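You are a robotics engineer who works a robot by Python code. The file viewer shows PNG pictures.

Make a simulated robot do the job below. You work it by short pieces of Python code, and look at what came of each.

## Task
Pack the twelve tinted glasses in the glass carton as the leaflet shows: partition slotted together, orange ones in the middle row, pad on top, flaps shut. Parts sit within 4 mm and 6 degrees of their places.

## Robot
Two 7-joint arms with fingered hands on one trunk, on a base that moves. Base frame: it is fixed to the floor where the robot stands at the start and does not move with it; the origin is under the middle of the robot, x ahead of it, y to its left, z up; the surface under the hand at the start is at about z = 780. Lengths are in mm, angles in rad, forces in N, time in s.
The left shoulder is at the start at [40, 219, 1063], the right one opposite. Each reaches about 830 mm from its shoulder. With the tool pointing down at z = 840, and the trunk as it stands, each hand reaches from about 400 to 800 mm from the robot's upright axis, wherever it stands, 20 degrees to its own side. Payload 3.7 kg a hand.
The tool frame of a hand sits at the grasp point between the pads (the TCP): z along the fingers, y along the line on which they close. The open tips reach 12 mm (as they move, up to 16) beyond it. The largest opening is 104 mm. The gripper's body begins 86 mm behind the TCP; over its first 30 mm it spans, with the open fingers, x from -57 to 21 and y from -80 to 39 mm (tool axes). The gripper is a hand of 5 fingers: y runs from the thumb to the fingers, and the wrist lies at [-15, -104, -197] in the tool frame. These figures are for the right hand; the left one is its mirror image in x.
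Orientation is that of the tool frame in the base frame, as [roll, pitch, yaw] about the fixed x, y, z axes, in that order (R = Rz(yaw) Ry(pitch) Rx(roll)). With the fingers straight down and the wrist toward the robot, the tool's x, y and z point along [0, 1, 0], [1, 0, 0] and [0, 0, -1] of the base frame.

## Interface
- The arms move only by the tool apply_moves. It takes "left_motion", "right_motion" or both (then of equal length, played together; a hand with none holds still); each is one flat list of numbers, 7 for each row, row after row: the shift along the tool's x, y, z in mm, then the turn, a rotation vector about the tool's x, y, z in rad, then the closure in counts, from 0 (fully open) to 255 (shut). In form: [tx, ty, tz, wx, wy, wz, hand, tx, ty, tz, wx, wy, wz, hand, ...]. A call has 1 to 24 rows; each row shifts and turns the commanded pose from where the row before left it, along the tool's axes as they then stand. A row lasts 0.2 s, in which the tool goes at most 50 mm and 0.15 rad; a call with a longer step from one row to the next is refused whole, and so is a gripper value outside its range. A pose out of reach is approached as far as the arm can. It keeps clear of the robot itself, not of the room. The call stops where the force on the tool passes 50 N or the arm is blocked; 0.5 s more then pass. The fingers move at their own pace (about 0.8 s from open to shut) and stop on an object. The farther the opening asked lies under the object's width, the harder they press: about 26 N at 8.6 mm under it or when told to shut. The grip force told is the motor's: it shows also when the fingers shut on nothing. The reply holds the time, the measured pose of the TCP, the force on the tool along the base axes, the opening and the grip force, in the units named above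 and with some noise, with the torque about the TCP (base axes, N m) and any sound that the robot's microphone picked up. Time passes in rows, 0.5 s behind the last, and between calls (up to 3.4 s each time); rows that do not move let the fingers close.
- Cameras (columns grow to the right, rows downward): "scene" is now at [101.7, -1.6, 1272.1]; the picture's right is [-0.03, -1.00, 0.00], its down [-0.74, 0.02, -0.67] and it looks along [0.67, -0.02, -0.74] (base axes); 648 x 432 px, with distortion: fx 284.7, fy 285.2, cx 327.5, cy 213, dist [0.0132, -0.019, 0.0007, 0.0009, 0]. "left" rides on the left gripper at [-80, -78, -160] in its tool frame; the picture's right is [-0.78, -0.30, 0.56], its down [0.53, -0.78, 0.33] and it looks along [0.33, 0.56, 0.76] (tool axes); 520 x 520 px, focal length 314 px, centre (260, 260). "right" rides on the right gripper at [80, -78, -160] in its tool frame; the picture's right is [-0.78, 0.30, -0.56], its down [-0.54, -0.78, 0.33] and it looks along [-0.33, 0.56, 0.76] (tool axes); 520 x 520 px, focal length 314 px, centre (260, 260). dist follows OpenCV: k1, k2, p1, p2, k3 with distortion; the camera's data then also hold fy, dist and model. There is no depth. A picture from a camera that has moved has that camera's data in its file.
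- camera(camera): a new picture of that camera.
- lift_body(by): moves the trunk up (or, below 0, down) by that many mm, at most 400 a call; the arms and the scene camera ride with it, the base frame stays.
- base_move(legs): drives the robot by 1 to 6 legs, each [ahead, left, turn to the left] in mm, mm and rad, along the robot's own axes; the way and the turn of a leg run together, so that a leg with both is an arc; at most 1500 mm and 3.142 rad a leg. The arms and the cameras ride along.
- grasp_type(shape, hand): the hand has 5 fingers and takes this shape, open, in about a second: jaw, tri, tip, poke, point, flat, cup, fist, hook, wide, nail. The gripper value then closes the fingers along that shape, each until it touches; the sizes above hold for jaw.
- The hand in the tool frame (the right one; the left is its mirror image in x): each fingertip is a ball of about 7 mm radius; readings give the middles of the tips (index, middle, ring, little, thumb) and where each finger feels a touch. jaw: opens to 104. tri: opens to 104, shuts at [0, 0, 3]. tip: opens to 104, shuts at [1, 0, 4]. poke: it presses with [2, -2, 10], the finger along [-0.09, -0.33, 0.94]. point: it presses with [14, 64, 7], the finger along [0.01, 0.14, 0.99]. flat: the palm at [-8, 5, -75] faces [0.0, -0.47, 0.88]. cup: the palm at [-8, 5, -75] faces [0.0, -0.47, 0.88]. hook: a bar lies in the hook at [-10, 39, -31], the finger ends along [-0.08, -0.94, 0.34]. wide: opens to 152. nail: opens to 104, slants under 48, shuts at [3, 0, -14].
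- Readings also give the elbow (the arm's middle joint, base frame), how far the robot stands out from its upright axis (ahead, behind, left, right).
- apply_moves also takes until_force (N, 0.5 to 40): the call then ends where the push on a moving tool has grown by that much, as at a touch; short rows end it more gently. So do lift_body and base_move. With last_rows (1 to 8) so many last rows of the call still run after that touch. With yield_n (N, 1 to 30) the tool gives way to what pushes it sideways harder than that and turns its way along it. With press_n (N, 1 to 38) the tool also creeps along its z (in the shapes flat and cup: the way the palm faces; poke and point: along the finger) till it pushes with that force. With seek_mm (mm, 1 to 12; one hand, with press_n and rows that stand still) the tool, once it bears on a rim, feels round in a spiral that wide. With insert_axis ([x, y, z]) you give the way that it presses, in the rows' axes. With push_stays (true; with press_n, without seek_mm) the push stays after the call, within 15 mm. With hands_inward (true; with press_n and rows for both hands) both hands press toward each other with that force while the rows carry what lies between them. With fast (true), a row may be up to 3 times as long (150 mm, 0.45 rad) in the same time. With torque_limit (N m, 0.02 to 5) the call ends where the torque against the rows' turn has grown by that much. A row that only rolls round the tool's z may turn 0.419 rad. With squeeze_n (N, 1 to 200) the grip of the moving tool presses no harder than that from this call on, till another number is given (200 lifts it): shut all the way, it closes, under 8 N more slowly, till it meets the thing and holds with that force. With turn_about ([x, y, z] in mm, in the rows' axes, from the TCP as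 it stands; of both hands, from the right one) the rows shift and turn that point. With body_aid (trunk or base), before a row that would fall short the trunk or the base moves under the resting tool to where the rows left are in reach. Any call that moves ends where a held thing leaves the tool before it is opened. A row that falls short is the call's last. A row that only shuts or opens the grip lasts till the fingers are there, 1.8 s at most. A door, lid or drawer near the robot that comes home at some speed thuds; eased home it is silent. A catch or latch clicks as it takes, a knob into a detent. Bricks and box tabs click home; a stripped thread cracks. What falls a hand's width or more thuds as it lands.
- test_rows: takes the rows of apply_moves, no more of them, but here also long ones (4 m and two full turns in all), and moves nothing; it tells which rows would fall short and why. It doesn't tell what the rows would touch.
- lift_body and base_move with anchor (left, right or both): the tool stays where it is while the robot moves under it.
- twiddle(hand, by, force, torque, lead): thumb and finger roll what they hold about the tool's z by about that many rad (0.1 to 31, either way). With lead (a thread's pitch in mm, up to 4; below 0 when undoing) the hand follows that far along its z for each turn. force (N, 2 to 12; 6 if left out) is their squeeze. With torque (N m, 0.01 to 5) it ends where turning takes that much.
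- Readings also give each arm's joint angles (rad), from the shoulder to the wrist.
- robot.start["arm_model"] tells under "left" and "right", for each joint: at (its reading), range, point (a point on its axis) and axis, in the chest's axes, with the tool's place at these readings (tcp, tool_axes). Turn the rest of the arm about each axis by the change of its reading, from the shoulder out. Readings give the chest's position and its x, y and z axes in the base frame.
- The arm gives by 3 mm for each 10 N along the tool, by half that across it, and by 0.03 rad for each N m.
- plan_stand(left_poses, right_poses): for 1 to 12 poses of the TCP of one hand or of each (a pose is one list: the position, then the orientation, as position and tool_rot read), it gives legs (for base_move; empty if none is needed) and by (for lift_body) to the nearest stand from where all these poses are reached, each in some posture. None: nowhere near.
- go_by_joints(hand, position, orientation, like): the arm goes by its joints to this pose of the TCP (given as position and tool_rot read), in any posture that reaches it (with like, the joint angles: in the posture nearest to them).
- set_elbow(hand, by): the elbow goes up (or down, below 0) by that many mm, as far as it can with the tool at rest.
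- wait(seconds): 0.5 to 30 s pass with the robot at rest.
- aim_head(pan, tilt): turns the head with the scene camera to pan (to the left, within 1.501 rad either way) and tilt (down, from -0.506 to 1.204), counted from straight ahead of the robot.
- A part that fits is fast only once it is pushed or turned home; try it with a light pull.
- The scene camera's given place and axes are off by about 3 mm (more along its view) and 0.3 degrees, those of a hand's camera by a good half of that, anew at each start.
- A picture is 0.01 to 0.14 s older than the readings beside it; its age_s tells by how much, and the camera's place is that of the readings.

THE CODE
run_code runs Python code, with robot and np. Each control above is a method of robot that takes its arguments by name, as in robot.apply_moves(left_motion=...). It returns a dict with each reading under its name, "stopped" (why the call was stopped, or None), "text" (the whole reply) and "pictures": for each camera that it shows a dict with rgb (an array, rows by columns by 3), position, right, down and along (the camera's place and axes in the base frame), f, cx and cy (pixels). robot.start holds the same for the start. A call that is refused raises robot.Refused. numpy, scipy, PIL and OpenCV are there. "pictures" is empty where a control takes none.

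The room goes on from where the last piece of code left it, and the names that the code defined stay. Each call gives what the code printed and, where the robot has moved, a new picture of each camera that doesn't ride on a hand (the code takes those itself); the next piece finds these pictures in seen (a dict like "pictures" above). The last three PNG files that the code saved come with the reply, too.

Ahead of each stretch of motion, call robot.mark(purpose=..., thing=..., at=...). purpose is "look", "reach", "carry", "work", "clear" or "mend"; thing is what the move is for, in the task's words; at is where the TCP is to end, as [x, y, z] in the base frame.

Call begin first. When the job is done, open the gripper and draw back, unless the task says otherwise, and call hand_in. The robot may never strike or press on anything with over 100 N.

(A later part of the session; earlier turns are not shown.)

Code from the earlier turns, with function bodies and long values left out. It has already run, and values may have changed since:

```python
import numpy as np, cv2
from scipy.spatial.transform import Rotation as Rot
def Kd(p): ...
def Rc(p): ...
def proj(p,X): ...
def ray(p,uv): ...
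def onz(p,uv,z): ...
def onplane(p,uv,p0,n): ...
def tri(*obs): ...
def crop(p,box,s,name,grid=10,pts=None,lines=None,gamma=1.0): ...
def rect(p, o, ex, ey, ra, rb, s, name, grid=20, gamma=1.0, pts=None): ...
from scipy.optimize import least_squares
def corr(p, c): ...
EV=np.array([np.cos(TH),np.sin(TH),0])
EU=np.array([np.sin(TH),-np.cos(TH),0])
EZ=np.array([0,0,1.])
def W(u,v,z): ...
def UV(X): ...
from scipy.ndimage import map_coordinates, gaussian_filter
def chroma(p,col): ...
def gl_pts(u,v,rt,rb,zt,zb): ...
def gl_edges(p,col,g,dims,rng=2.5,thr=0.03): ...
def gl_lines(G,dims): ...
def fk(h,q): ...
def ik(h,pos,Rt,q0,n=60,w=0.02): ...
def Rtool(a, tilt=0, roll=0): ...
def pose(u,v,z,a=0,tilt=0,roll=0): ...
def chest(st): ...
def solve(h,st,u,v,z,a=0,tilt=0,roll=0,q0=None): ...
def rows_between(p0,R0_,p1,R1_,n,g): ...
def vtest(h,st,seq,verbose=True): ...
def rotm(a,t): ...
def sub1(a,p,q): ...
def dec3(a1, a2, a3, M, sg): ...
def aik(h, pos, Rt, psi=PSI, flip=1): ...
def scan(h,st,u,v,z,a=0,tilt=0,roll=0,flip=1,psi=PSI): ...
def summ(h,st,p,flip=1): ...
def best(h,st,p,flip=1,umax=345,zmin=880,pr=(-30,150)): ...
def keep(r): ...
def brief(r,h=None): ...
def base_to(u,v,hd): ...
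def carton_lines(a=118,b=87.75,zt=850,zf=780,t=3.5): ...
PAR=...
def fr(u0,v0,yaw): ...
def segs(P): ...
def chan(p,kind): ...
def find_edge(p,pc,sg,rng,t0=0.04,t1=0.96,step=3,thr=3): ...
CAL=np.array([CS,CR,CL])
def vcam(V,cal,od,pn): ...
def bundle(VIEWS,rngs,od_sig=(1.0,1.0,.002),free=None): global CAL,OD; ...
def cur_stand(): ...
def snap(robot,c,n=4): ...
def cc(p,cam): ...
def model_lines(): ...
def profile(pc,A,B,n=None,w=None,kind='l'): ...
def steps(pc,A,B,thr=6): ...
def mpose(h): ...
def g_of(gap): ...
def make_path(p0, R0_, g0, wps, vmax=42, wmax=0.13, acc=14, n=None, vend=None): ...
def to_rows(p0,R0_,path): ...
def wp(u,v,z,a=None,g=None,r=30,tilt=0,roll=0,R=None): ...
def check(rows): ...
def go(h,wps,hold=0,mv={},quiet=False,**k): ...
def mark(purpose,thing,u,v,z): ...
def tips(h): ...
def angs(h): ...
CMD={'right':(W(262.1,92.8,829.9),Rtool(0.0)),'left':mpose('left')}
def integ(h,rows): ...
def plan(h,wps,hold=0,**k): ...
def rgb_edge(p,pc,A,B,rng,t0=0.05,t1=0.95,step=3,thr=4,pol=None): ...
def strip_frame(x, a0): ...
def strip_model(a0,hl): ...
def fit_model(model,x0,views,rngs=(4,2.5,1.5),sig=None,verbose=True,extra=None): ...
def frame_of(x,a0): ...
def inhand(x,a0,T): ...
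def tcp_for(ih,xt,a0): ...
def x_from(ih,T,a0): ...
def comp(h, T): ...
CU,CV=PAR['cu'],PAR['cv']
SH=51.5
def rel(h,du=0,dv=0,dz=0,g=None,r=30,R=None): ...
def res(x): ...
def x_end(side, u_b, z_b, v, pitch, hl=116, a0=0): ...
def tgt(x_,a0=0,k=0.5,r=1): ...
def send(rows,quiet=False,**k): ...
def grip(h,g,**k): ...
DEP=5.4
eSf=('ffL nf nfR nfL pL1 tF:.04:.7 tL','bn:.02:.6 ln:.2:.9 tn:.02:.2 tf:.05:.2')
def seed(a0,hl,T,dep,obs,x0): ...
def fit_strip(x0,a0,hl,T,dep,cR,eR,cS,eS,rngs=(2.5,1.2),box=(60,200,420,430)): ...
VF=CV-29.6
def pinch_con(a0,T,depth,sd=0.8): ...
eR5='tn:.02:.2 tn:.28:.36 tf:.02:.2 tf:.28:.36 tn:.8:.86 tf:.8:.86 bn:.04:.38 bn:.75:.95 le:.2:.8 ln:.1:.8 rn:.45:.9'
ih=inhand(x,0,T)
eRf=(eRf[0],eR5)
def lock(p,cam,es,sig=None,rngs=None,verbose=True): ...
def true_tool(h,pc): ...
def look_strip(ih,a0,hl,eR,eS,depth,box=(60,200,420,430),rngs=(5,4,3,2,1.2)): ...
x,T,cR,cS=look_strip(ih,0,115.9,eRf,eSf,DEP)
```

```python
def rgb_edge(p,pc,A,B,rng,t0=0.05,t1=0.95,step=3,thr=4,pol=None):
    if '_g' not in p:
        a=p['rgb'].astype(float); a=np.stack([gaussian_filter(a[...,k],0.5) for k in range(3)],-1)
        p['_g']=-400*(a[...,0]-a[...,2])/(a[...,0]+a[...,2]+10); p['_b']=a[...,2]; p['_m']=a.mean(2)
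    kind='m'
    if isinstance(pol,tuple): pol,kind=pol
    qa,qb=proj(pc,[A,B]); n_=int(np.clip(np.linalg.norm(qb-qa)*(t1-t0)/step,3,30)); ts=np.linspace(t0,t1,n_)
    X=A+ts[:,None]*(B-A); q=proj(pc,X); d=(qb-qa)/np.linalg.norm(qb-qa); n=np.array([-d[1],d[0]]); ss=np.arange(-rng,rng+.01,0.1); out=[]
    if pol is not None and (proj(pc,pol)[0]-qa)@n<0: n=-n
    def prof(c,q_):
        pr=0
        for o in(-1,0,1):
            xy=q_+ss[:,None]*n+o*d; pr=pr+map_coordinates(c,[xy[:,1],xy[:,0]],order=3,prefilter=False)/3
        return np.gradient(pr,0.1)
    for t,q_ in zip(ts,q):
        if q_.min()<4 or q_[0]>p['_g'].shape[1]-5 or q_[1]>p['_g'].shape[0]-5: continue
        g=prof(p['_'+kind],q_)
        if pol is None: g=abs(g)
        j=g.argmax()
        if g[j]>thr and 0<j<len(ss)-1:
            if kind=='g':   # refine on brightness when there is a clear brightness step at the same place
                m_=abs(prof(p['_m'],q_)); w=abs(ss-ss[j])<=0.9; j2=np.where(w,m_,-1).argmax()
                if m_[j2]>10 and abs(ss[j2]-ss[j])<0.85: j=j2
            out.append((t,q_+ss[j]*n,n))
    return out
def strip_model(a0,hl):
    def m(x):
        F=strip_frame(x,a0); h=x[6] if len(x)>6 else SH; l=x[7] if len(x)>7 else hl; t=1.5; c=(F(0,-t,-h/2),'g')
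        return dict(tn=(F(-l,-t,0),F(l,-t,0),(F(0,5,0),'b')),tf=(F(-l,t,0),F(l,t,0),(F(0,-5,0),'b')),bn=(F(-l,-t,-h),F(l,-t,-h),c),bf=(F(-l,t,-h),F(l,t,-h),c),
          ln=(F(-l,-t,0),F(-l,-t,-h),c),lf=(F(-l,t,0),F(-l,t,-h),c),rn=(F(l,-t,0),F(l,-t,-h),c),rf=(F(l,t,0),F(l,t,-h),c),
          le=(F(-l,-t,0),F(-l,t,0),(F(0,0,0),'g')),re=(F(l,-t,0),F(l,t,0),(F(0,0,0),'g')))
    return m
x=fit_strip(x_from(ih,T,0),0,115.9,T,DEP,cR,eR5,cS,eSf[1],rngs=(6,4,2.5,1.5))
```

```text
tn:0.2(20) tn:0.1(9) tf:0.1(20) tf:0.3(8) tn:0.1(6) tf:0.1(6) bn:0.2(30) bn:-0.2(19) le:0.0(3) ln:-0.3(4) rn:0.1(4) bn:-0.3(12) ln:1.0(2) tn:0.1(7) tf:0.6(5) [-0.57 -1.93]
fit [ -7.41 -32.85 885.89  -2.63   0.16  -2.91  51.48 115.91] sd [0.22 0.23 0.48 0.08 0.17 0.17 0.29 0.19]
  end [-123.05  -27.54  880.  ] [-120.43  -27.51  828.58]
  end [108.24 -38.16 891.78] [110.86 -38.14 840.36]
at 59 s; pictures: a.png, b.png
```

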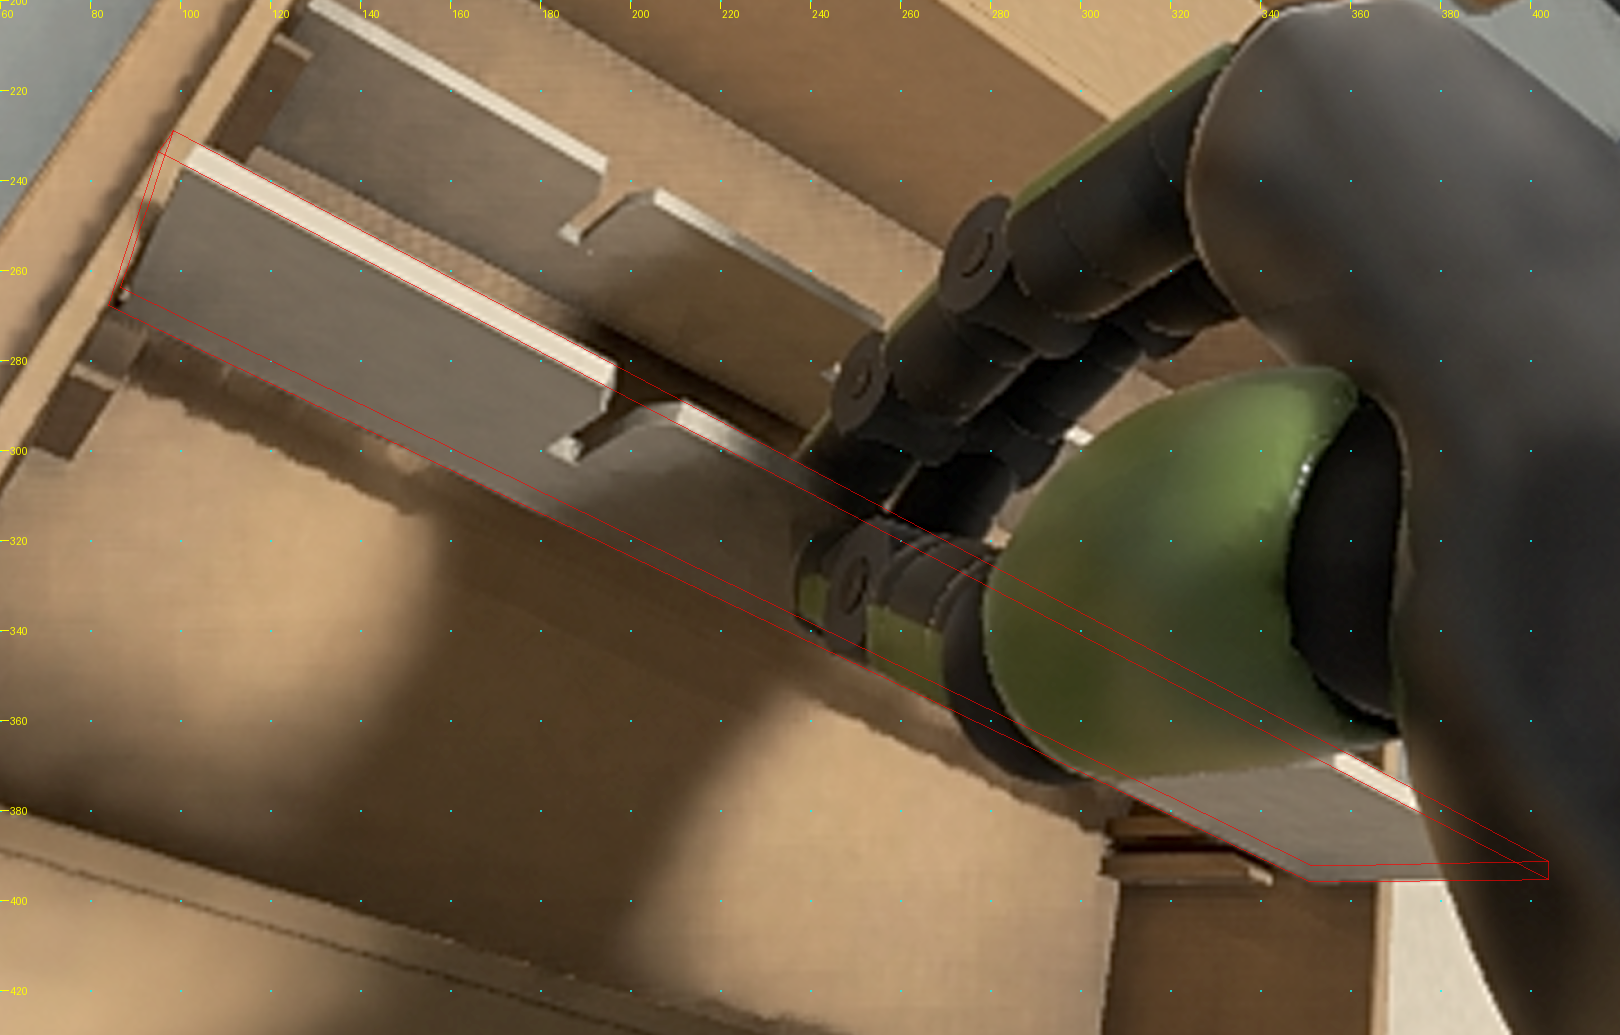

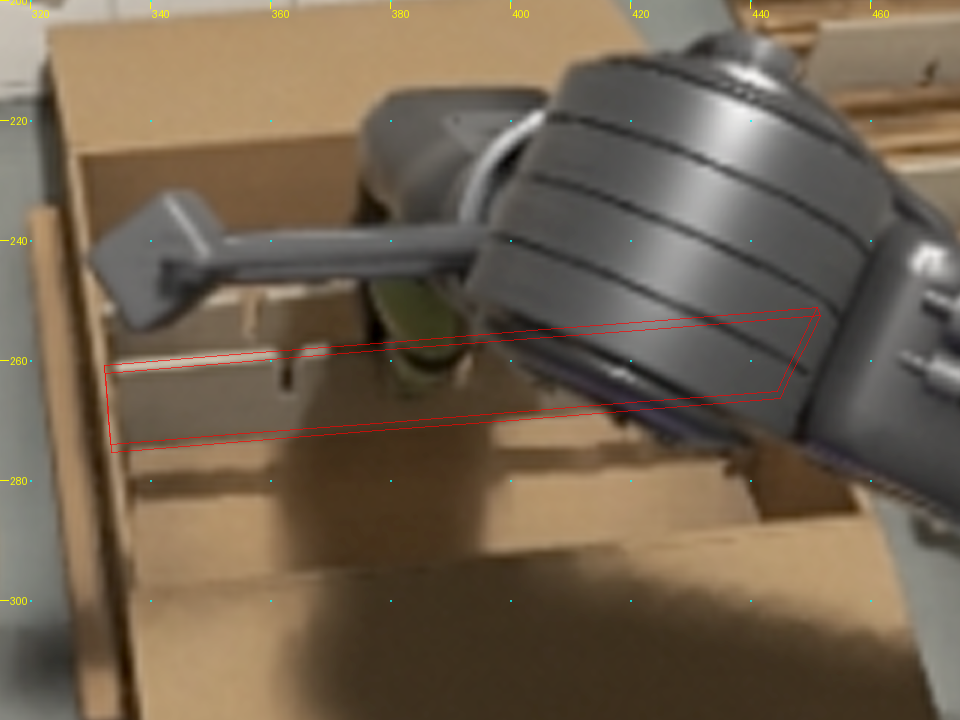

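```python
def strip_model(a0,hl):
    def m(x):
        F=strip_frame(x,a0); h=x[6] if len(x)>6 else SH; l=x[7] if len(x)>7 else hl; t=1.5; c=(F(0,-t,-h/2),'g')
        return dict(tn=(F(-l,-t,0),F(l,-t,0),(F(0,5,0),'b')),tf=(F(-l,t,0),F(l,t,0),(F(0,-5,0),'b')),bn=(F(-l,-t,-h),F(l,-t,-h),c),bf=(F(-l,t,-h),F(l,t,-h),c),
          ln=(F(-l,-t,0),F(-l,-t,-h),c),lf=(F(-l,t,0),F(-l,t,-h),c),rn=(F(l,-t,0),F(l,-t,-h),c),rf=(F(l,t,0),F(l,t,-h),c),
          le=(F(-l,-t,0),F(-l,t,0),(F(0,0,0),'b')),re=(F(l,-t,0),F(l,t,0),(F(0,0,0),'b')),
          sa=(F(-64,-t,0),F(-64,t,0),(F(-90,0,0),'b')))
    return m
x0=seed(0,115.9,T,DEP,[(cR,(-116,-1.5,0),(100.3,236.7)),(cR,(-116,1.5,0),(103.5,232.2)),(cR,(-64,1.5,0),(197,281.3)),(cR,(-116,-1.5,-SH),(86.7,269.5)),(cR,(116,-1.5,-SH),(350.5,395.5))],[-3,-33,885,-1,0,0])
eR5='tn:.02:.2 tn:.28:.36 tf:.02:.2 tf:.28:.36 tn:.8:.86 tf:.8:.86 bn:.04:.38 bn:.75:.95 le:.2:.8 sa:.2:.8 ln:.1:.8 rn:.45:.9'; eRf=(eRf[0],eR5)
x=fit_strip(x0,0,115.9,T,DEP,cR,eR5,cS,eSf[1],rngs=(2,1.2))
```

```text
seed [ -4.45 -32.81 885.14  -2.19   0.23  -1.88] [ 0.31  0.24  0.33 -0.08 -1.1   0.03  0.26  0.21 -0.39 -0.02 -0.61 -1.28]
 tn:0.2(20) tn:0.0(7) tf:0.0(20) tf:0.1(9) tn:0.1(5) tf:0.1(5) bn:-0.0(29) bn:0.0(18) le:0.0(3) sa:0.1(3) ln:0.1(7) rn:0.2(4) bn:-0.2(10) tn:0.2(7) tf:0.4(5) [-0.27 -2.72]
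fit [ -4.36 -33.1  886.26  -2.11   0.12  -1.75  51.38 116.07] sd [0.14 0.19 0.41 0.05 0.16 0.11 0.28 0.16]
  end [-120.3   -28.83  882.72] [-118.74  -28.78  831.36]
  end [111.58 -37.38 889.8 ] [113.15 -37.32 838.44]
at 59 s; pictures: a.png, b.png
```

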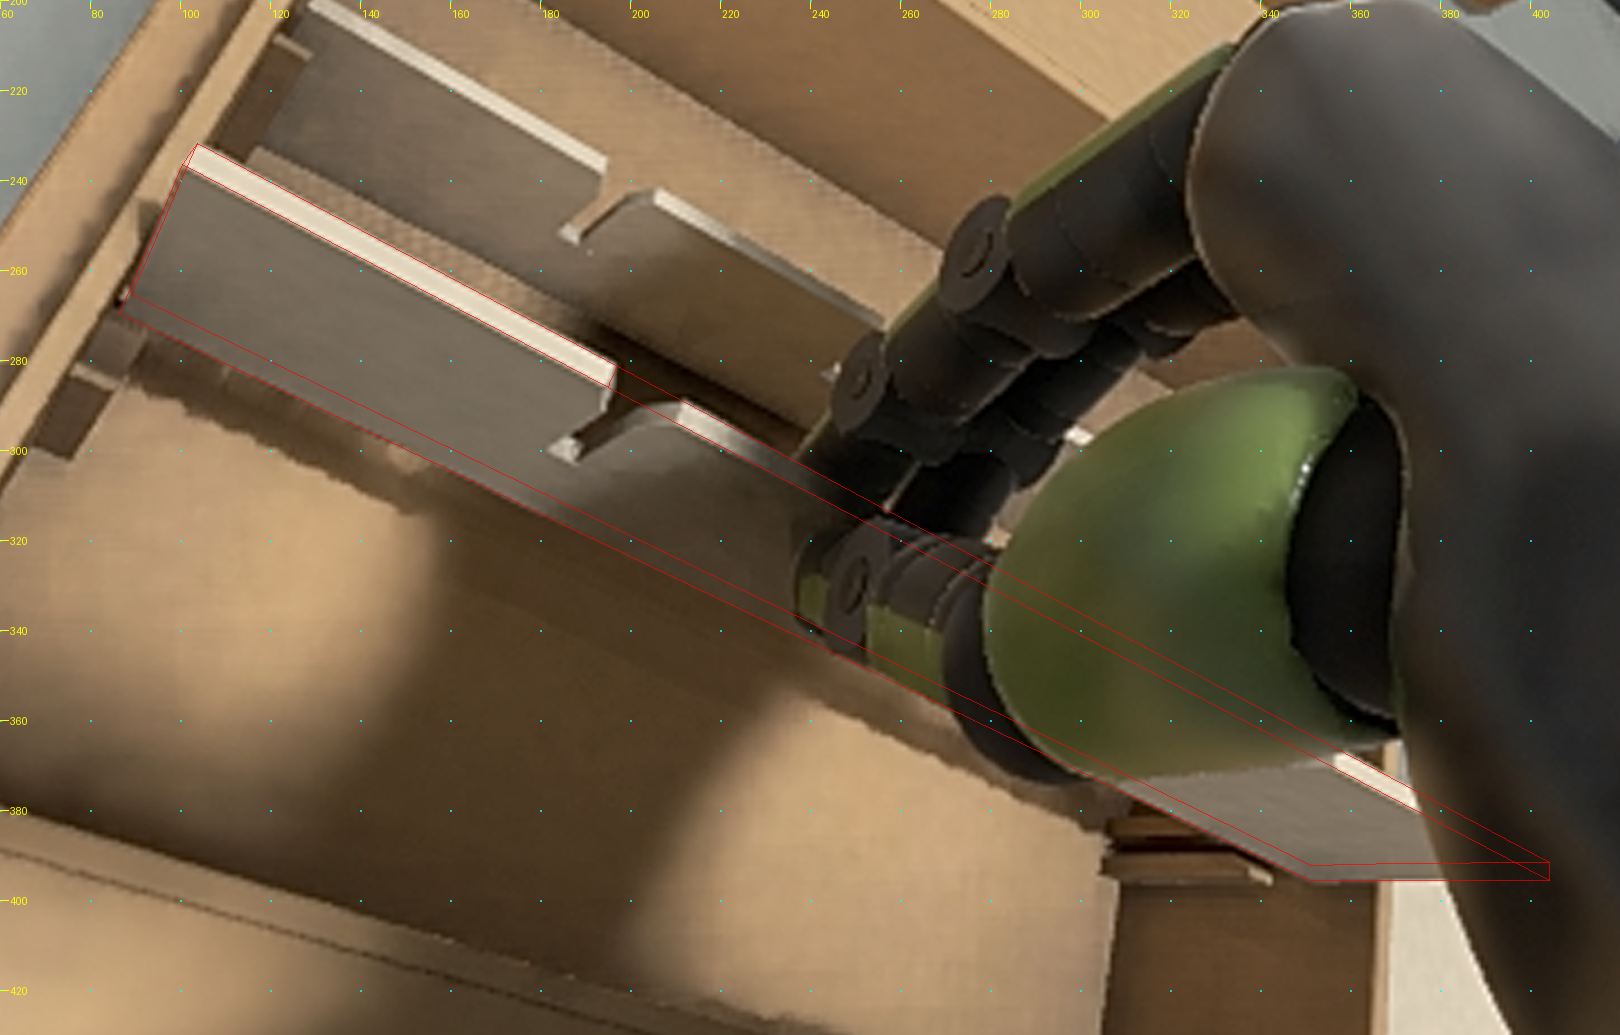

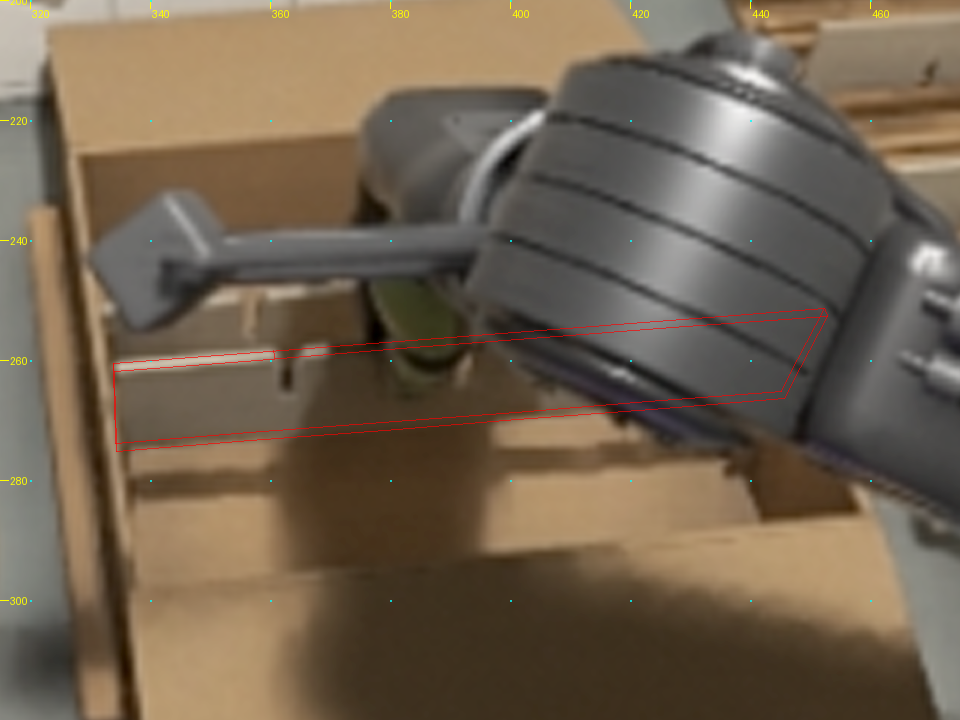

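```python
ih=inhand(x,0,T); DEP=6.5
def tgt(x_,a0=0,k=0.5,r=1,kr=1.0):
    Tt=tcp_for(ih,x_,a0); dR=Rot.from_matrix(T[1].T@CMD['right'][1]).as_rotvec()
    return dict(p=Tt[0]+k*(CMD['right'][0]-T[0]),R=Tt[1]@Rot.from_rotvec(kr*dR).as_matrix(),r=r)
r=go('right',[tgt([CU-0.2,VF,832+SH,0,0,-0.3],k=0.5)],vmax=3,wmax=0.015,acc=1.5,hold=2)
x,T,cR,cS=look_strip(ih,0,115.9,eRf,eSf,DEP,rngs=(4,3,2,1.2))
```

```text
stopped:  | t 60.2
  right uv [-24.29 -32.22 878.3 ] err [-1.34 -0.64  2.97] mrad [ 0.69 -0.62 -3.87] F [-0.27  0.17 -0.5 ] gap 0.2 ff 8.0 elb [ 229. -241.  952.]
  >> left_mean force: [0.02, -0.1, 0.28] | right_mean force: [0.22, -0.54, 0.09] | right_touch: [[6.6, -1.3, 2.4], [-8.8, 0.1, 2.6], -, -, [0.8, -2.9, 2.4]]
lock R [-0.76 -0.35 -0.5 ] [0.59 1.07 0.51]  rimF:-0.0 rimR:-0.1 rimL:-0.0 rimL:-0.1 flR:-0.2 ff:-0.0 ffL:-0.1
lock S [ 0.34 -0.27 -0.13] [ 0.11 -0.27 -0.26]  ffL:0.1 nf:0.3 nfR:-0.2 nfL:0.2 pL1:-0.3 tF:-0.3 tL:-0.1
true tcp [-25.14 -32.24 878.49] cmd [-22.96 -31.58 875.33] pred [ -4.58 -34.16 886.61  -0.16   0.23  -0.65]
 tn:0.1(20) tn:0.1(5) tf:0.0(20) tf:0.2(8) tn:0.1(5) tf:0.2(5) bn:0.1(29) bn:0.0(18) le:-0.1(3) sa:-0.2(3) ln:0.0(6) rn:-0.0(6) bn:-0.0(11) tn:0.3(7) tf:0.4(5) [0.88 1.42]
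fit [ -5.27 -35.82 885.39  -2.07   1.36  -1.42  51.5  115.67] sd [0.14 0.19 0.4  0.05 0.16 0.11 0.28 0.16]
  end [-120.83  -31.64  882.52] [-119.51  -30.46  831.05]
  end [110.29 -39.99 888.26] [111.62 -38.81 836.79]
at 60 s; pictures: scene, a.png, b.png
```

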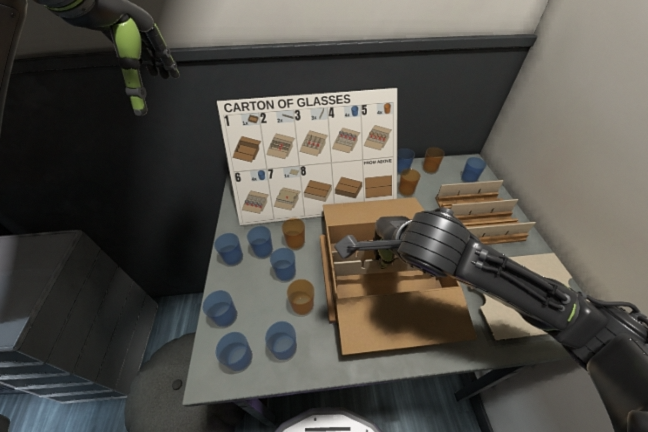

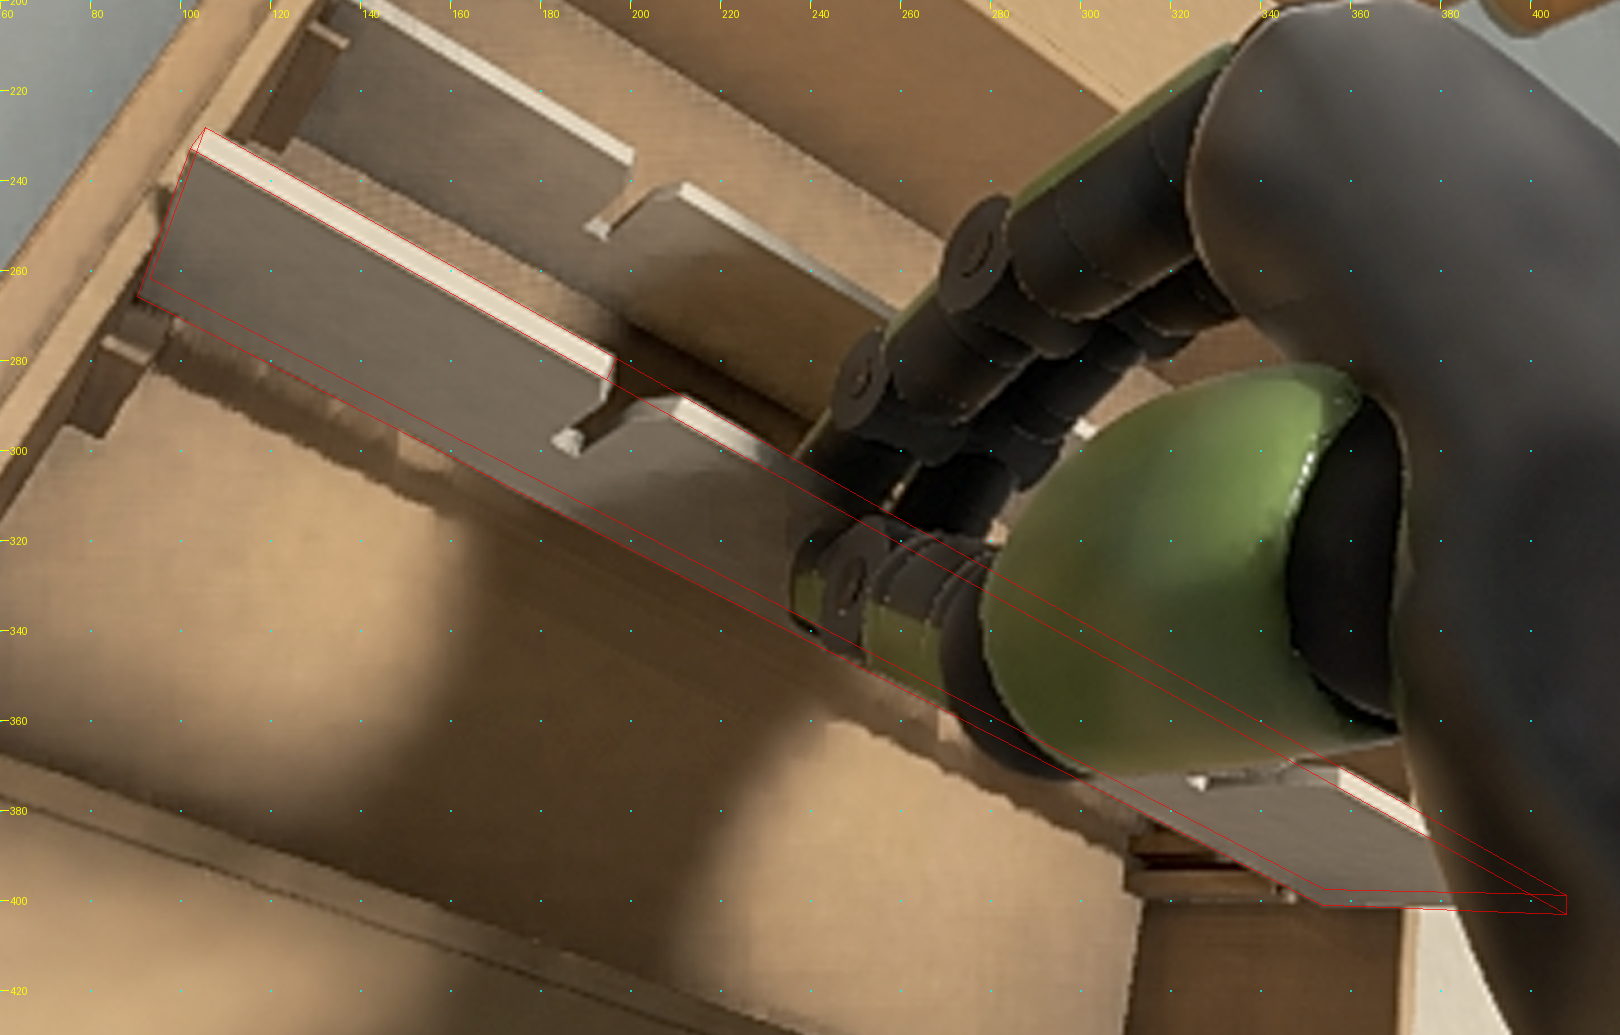

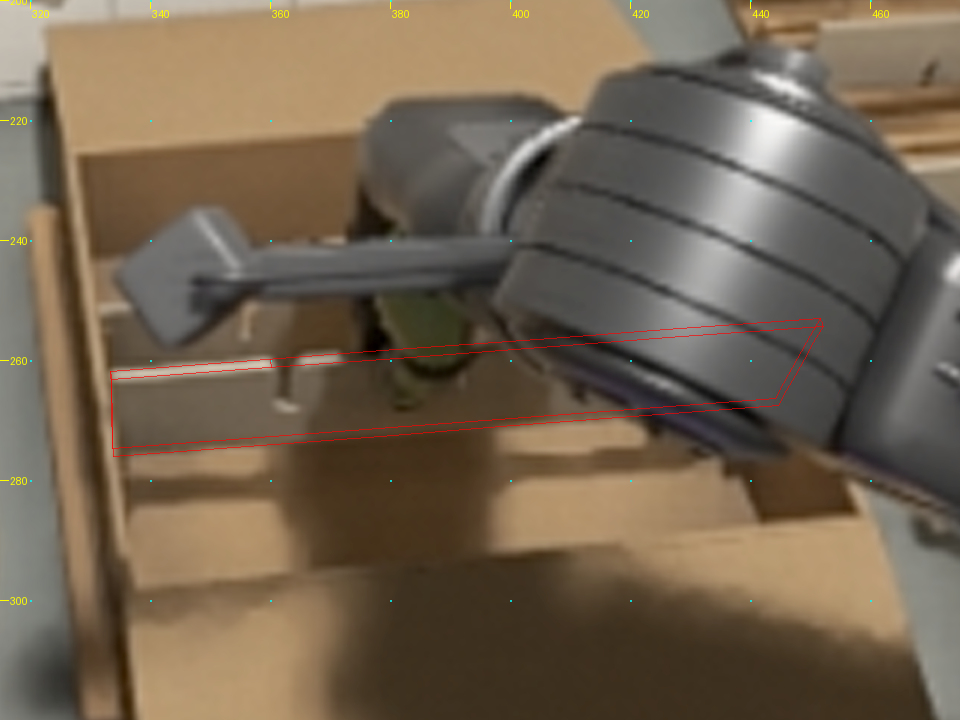

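```python
def turn(h,yaw=0,about_u=0,about_v=0): return Rot.from_rotvec(np.radians(yaw*EZ+about_u*EU+about_v*EV)).as_matrix()@CMD[h][1]
r=go('right',[rel('right',0.7,1.8,7,R=turn('right',0.5))],vmax=4,acc=3,hold=2)
x,T,cR,cS=look_strip(inhand(x,0,T),0,115.9,eRf,eSf,DEP,rngs=(5,4,3,2,1.2))
```

```text
stopped:  | t 61.3
  right uv [-22.31 -31.25 883.5 ] err [-0.06 -1.47  1.17] mrad [-1.45 -3.5  -0.61] F [ 0.41  0.42 -0.2 ] gap 0.2 ff 8.0 elb [ 232. -238.  955.]
  >> left_mean force: [-0.3, 0.2, -0.06] | right_mean force: [-0.09, 0.13, -0.17] | right_touch: [[6.5, -0.7, 2.6], [-9.1, 0.0, 3.1], -, -, [2.1, -4.0, 3.5]]
lock R [-0.48 -0.04  0.09] [1.26 1.1  0.33]  rimF:-0.0 rimR:-0.1 rimL:0.1 rimL:-0.1 flR:-0.1 ff:-0.0 ffL:-0.1
lock S [ 0.36 -0.3  -0.13] [ 0.18 -0.2  -0.22]  ffL:0.1 nf:0.3 nfR:-0.1 nfL:0.2 pL1:-0.3 tF:-0.3 tL:-0.1
true tcp [-22.63 -31.03 883.34] cmd [-22.26 -29.78 882.33] pred [ -2.73 -34.34 890.3   -1.35   1.27  -1.59]
 tn:0.2(20) tn:0.1(5) tf:0.0(20) tf:0.2(8) tn:0.0(6) tf:0.1(6) bn:-0.0(29) bn:0.1(19) le:-0.1(3) sa:-0.1(3) ln:0.1(6) rn:0.2(3) bn:-0.0(11) tn:0.2(7) tf:0.4(5) [ 0.52 -0.29]
fit [ -3.75 -34.39 890.68  -1.41   1.08  -0.86  51.41 115.84] sd [0.13 0.2  0.41 0.05 0.16 0.1  0.28 0.16]
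  end [-119.55  -31.54  888.94] [-118.75  -30.59  837.55]
  end [112.04 -37.23 892.41] [112.83 -36.28 841.02]
at 61 s; pictures: scene, a.png, b.png
```

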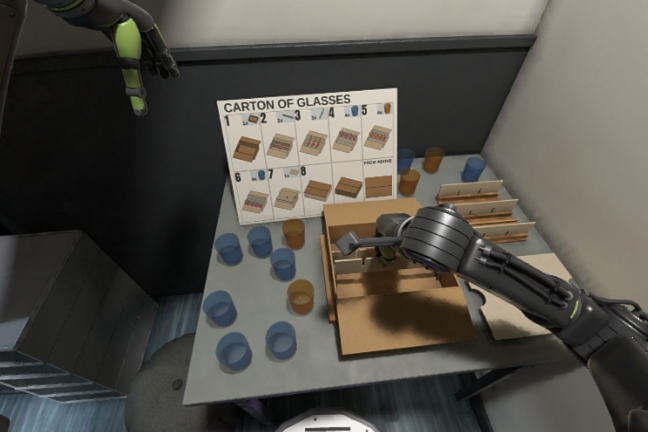

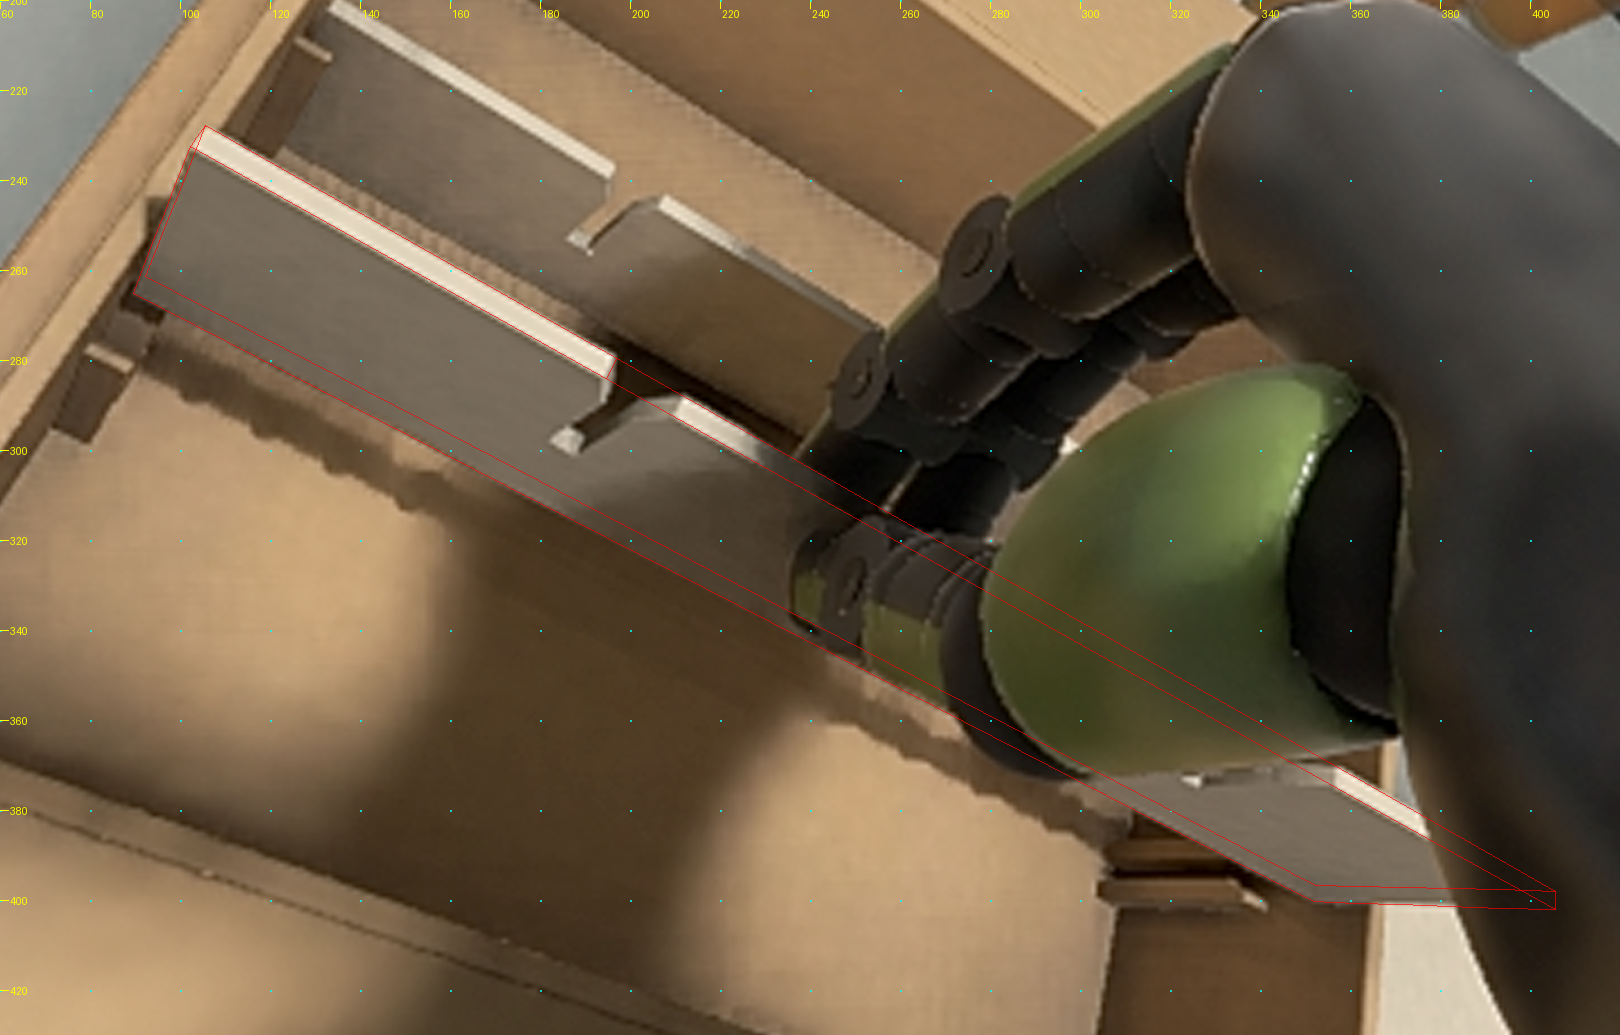

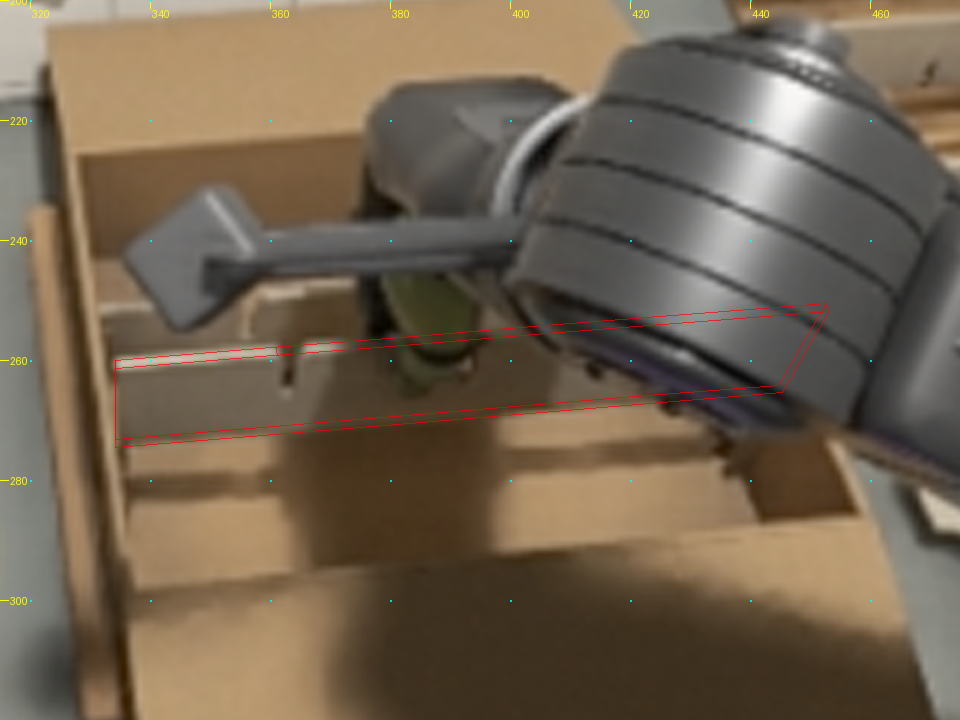

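```python
ih=inhand(x,0,T)
mark('carry','long partition strip',-23,-31,828)
r=go('right',[tgt([CU-0.1,VF-0.3,835+SH,0.2,0.3,0],k=0.5,r=2),tgt([CU-0.1,VF-0.3,818+SH,0.2,0.3,0],k=0.5)],vmax=3,wmax=0.015,acc=1.5,hold=1,mv=dict(until_force=2.5))
eRf2=(eRf[0],'tn:.02:.2 tn:.28:.36 tf:.02:.2 tf:.28:.36 tn:.8:.86 tf:.8:.86 bn:.08:.38 bn:.75:.92 le:.2:.8 sa:.2:.8 ln:.1:.5 rn:.3:.6')
x,T,cR,cS=look_strip(ih,0,115.9,eRf2,eSf,DEP,rngs=(5,4,3,2,1.2))
```

```text
stopped:  | t 63.7
  right uv [-22.19 -31.18 862.8 ] err [ 0.42 -0.87  0.9 ] mrad [-0.21 -0.18  2.48] F [-0.73  0.38  0.7 ] gap 0.2 ff 7.7 elb [ 236. -249.  947.]
  >> right_touch: [[7.1, -0.2, 2.1], [-10.0, 0.9, 2.5], -, -, [2.2, -3.1, 3.0]]
lock R [-0.78  1.3   0.93] [ 0.95  0.15 -0.4 ]  rimF:-0.0 rimR:-0.1 rimL:-0.0 rimL:-0.1 flR:-0.1 ff:-0.0 ffL:-0.1
lock S [ 0.54 -0.3  -0.26] [ 0.21 -0.16 -0.26]  ffL:0.2 nf:0.2 nfR:-0.3 nfL:0.2 pL1:-0.4 tF:-0.2 tL:-0.1
true tcp [-21.87 -31.77 861.29] cmd [-22.61 -30.31 861.9 ] pred [ -2.77 -34.43 868.32   0.41   0.31   0.21]
 tn:0.1(20) tn:0.1(8) tf:0.0(20) tf:0.2(9) tn:0.1(6) tf:0.2(6) bn:0.0(29) bn:0.0(16) le:-0.1(3) sa:-0.1(2) ln:0.2(4) rn:0.0(4) bn:-0.1(12) tn:0.2(6) tf:0.6(5) [ 0.56 -0.78]
fit [ -4.54 -33.87 869.37  -0.11   0.48  -0.26  51.4  115.83] sd [0.12 0.18 0.39 0.05 0.16 0.12 0.29 0.16]
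  end [-120.36  -33.64  868.85] [-120.13  -33.21  817.45]
  end [111.29 -34.1  869.89] [111.52 -33.68 818.5 ]
at 64 s; pictures: scene, a.png, b.png
```

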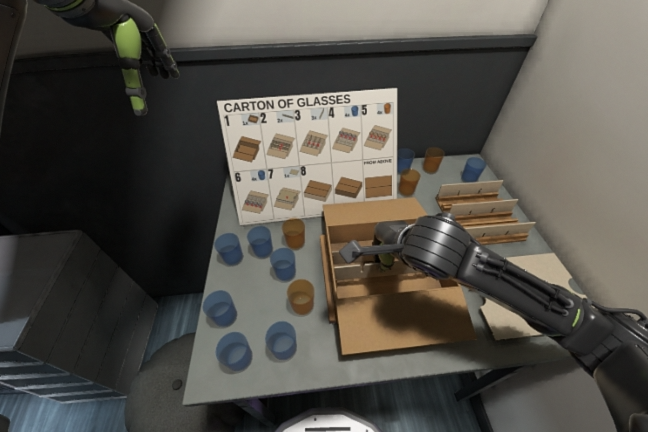

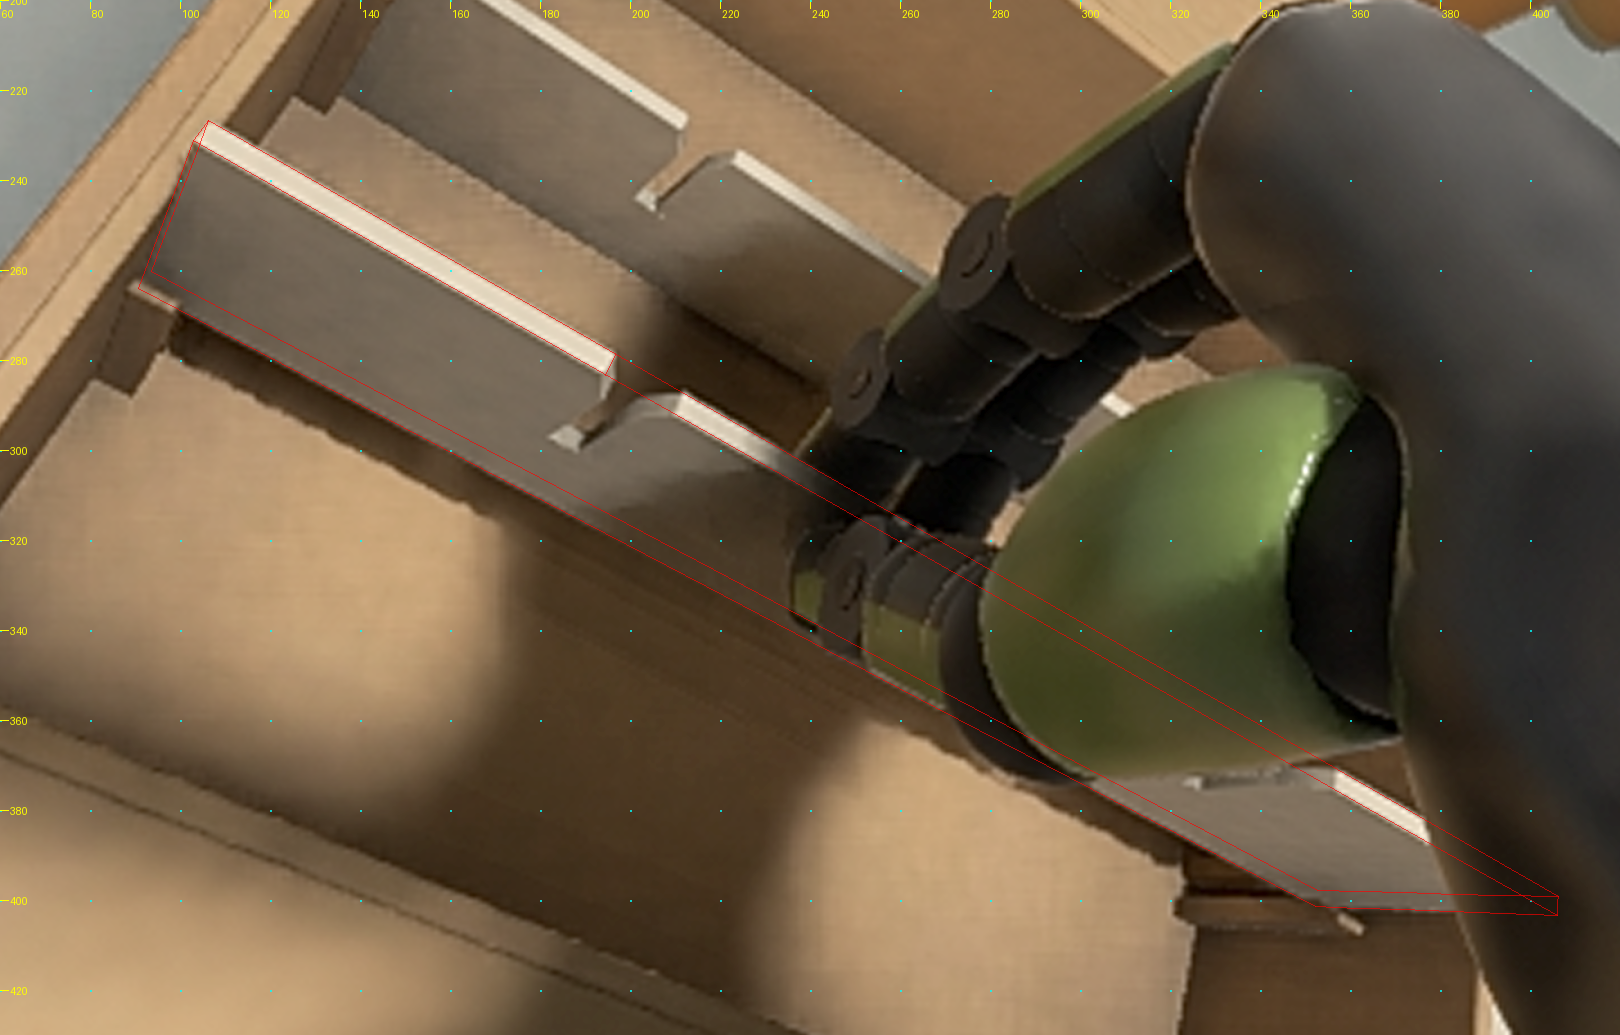

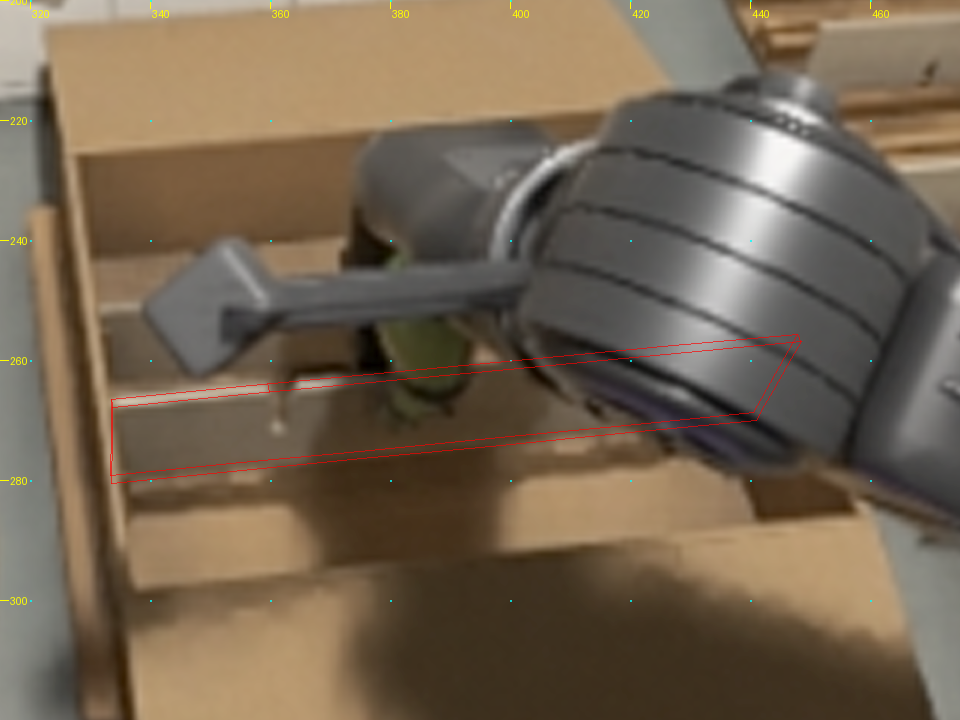

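```python
r=go('right',[rel('right',0.4,0,-38)],vmax=4.5,acc=2.5,vend=1.5,mv=dict(until_force=2.5))
x,T,cR,cS=look_strip(inhand(x,0,T),0,115.9,('rimF:.02:.4 rimR:.04:.25 rimL:.04:.28 rimL:.6:.98 ff:.02:.45 ffL','tn:.02:.2 tn:.28:.36 tf:.02:.2 tf:.28:.36 tn:.8:.86 tf:.8:.86 bn:.1:.38 bn:.75:.92 sa:.2:.8'),eSf,DEP,rngs=(4,3,2,1.2))
```

```text
stopped: stopped in row 4 (right hand): the force on the tool changed by as much as was asked; the commanded pose now l | t 64.9
  right uv [-23.2  -31.97 858.2 ] err [-0.63 -1.65 -0.01] mrad [-0.21 -0.18  2.48] F [-0.32 -0.03  0.2 ] gap 0.2 ff 8.1 elb [ 236. -252.  948.]
  >> right_touch: [[6.4, -0.3, 3.1], [-8.6, -0.3, 2.9], -, -, [1.4, -3.2, 2.1]]
lock R [-0.59 -0.6  -0.16] [ 1.52 -0.58  1.1 ]  rimF:0.0 rimR:0.0 rimL:0.1 rimL:-0.1 ff:0.0 ffL:-0.1
lock S [ 0.53 -0.29 -0.27] [ 0.17 -0.17 -0.26]  ffL:0.2 nf:0.3 nfR:-0.4 nfL:0.2 pL1:-0.4 tF:-0.2 tL:-0.2
true tcp [-24.28 -31.53 858.17] cmd [-22.58 -30.31 858.21] pred [ -6.94 -33.65 866.22  -0.15   0.51  -0.17]
 tn:0.1(21) tn:0.1(9) tf:0.1(21) tf:0.2(9) tn:0.1(7) tf:0.1(7) bn:-0.0(27) bn:0.0(16) bn:-0.1(17) ln:0.0(3) tn:0.2(6) tf:0.6(5) [ 0.57 -0.78]
fit [ -7.41 -34.02 866.46  -0.16   0.42  -0.66  51.49 115.9 ] sd [0.52 0.32 0.68 0.21 0.17 0.48 0.3  0.2 ]
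  end [-123.31  -33.69  865.13] [-122.71  -33.31  813.64]
  end [108.48 -34.35 867.8 ] [109.07 -33.97 816.31]
at 65 s; pictures: scene, a.png, b.png
```

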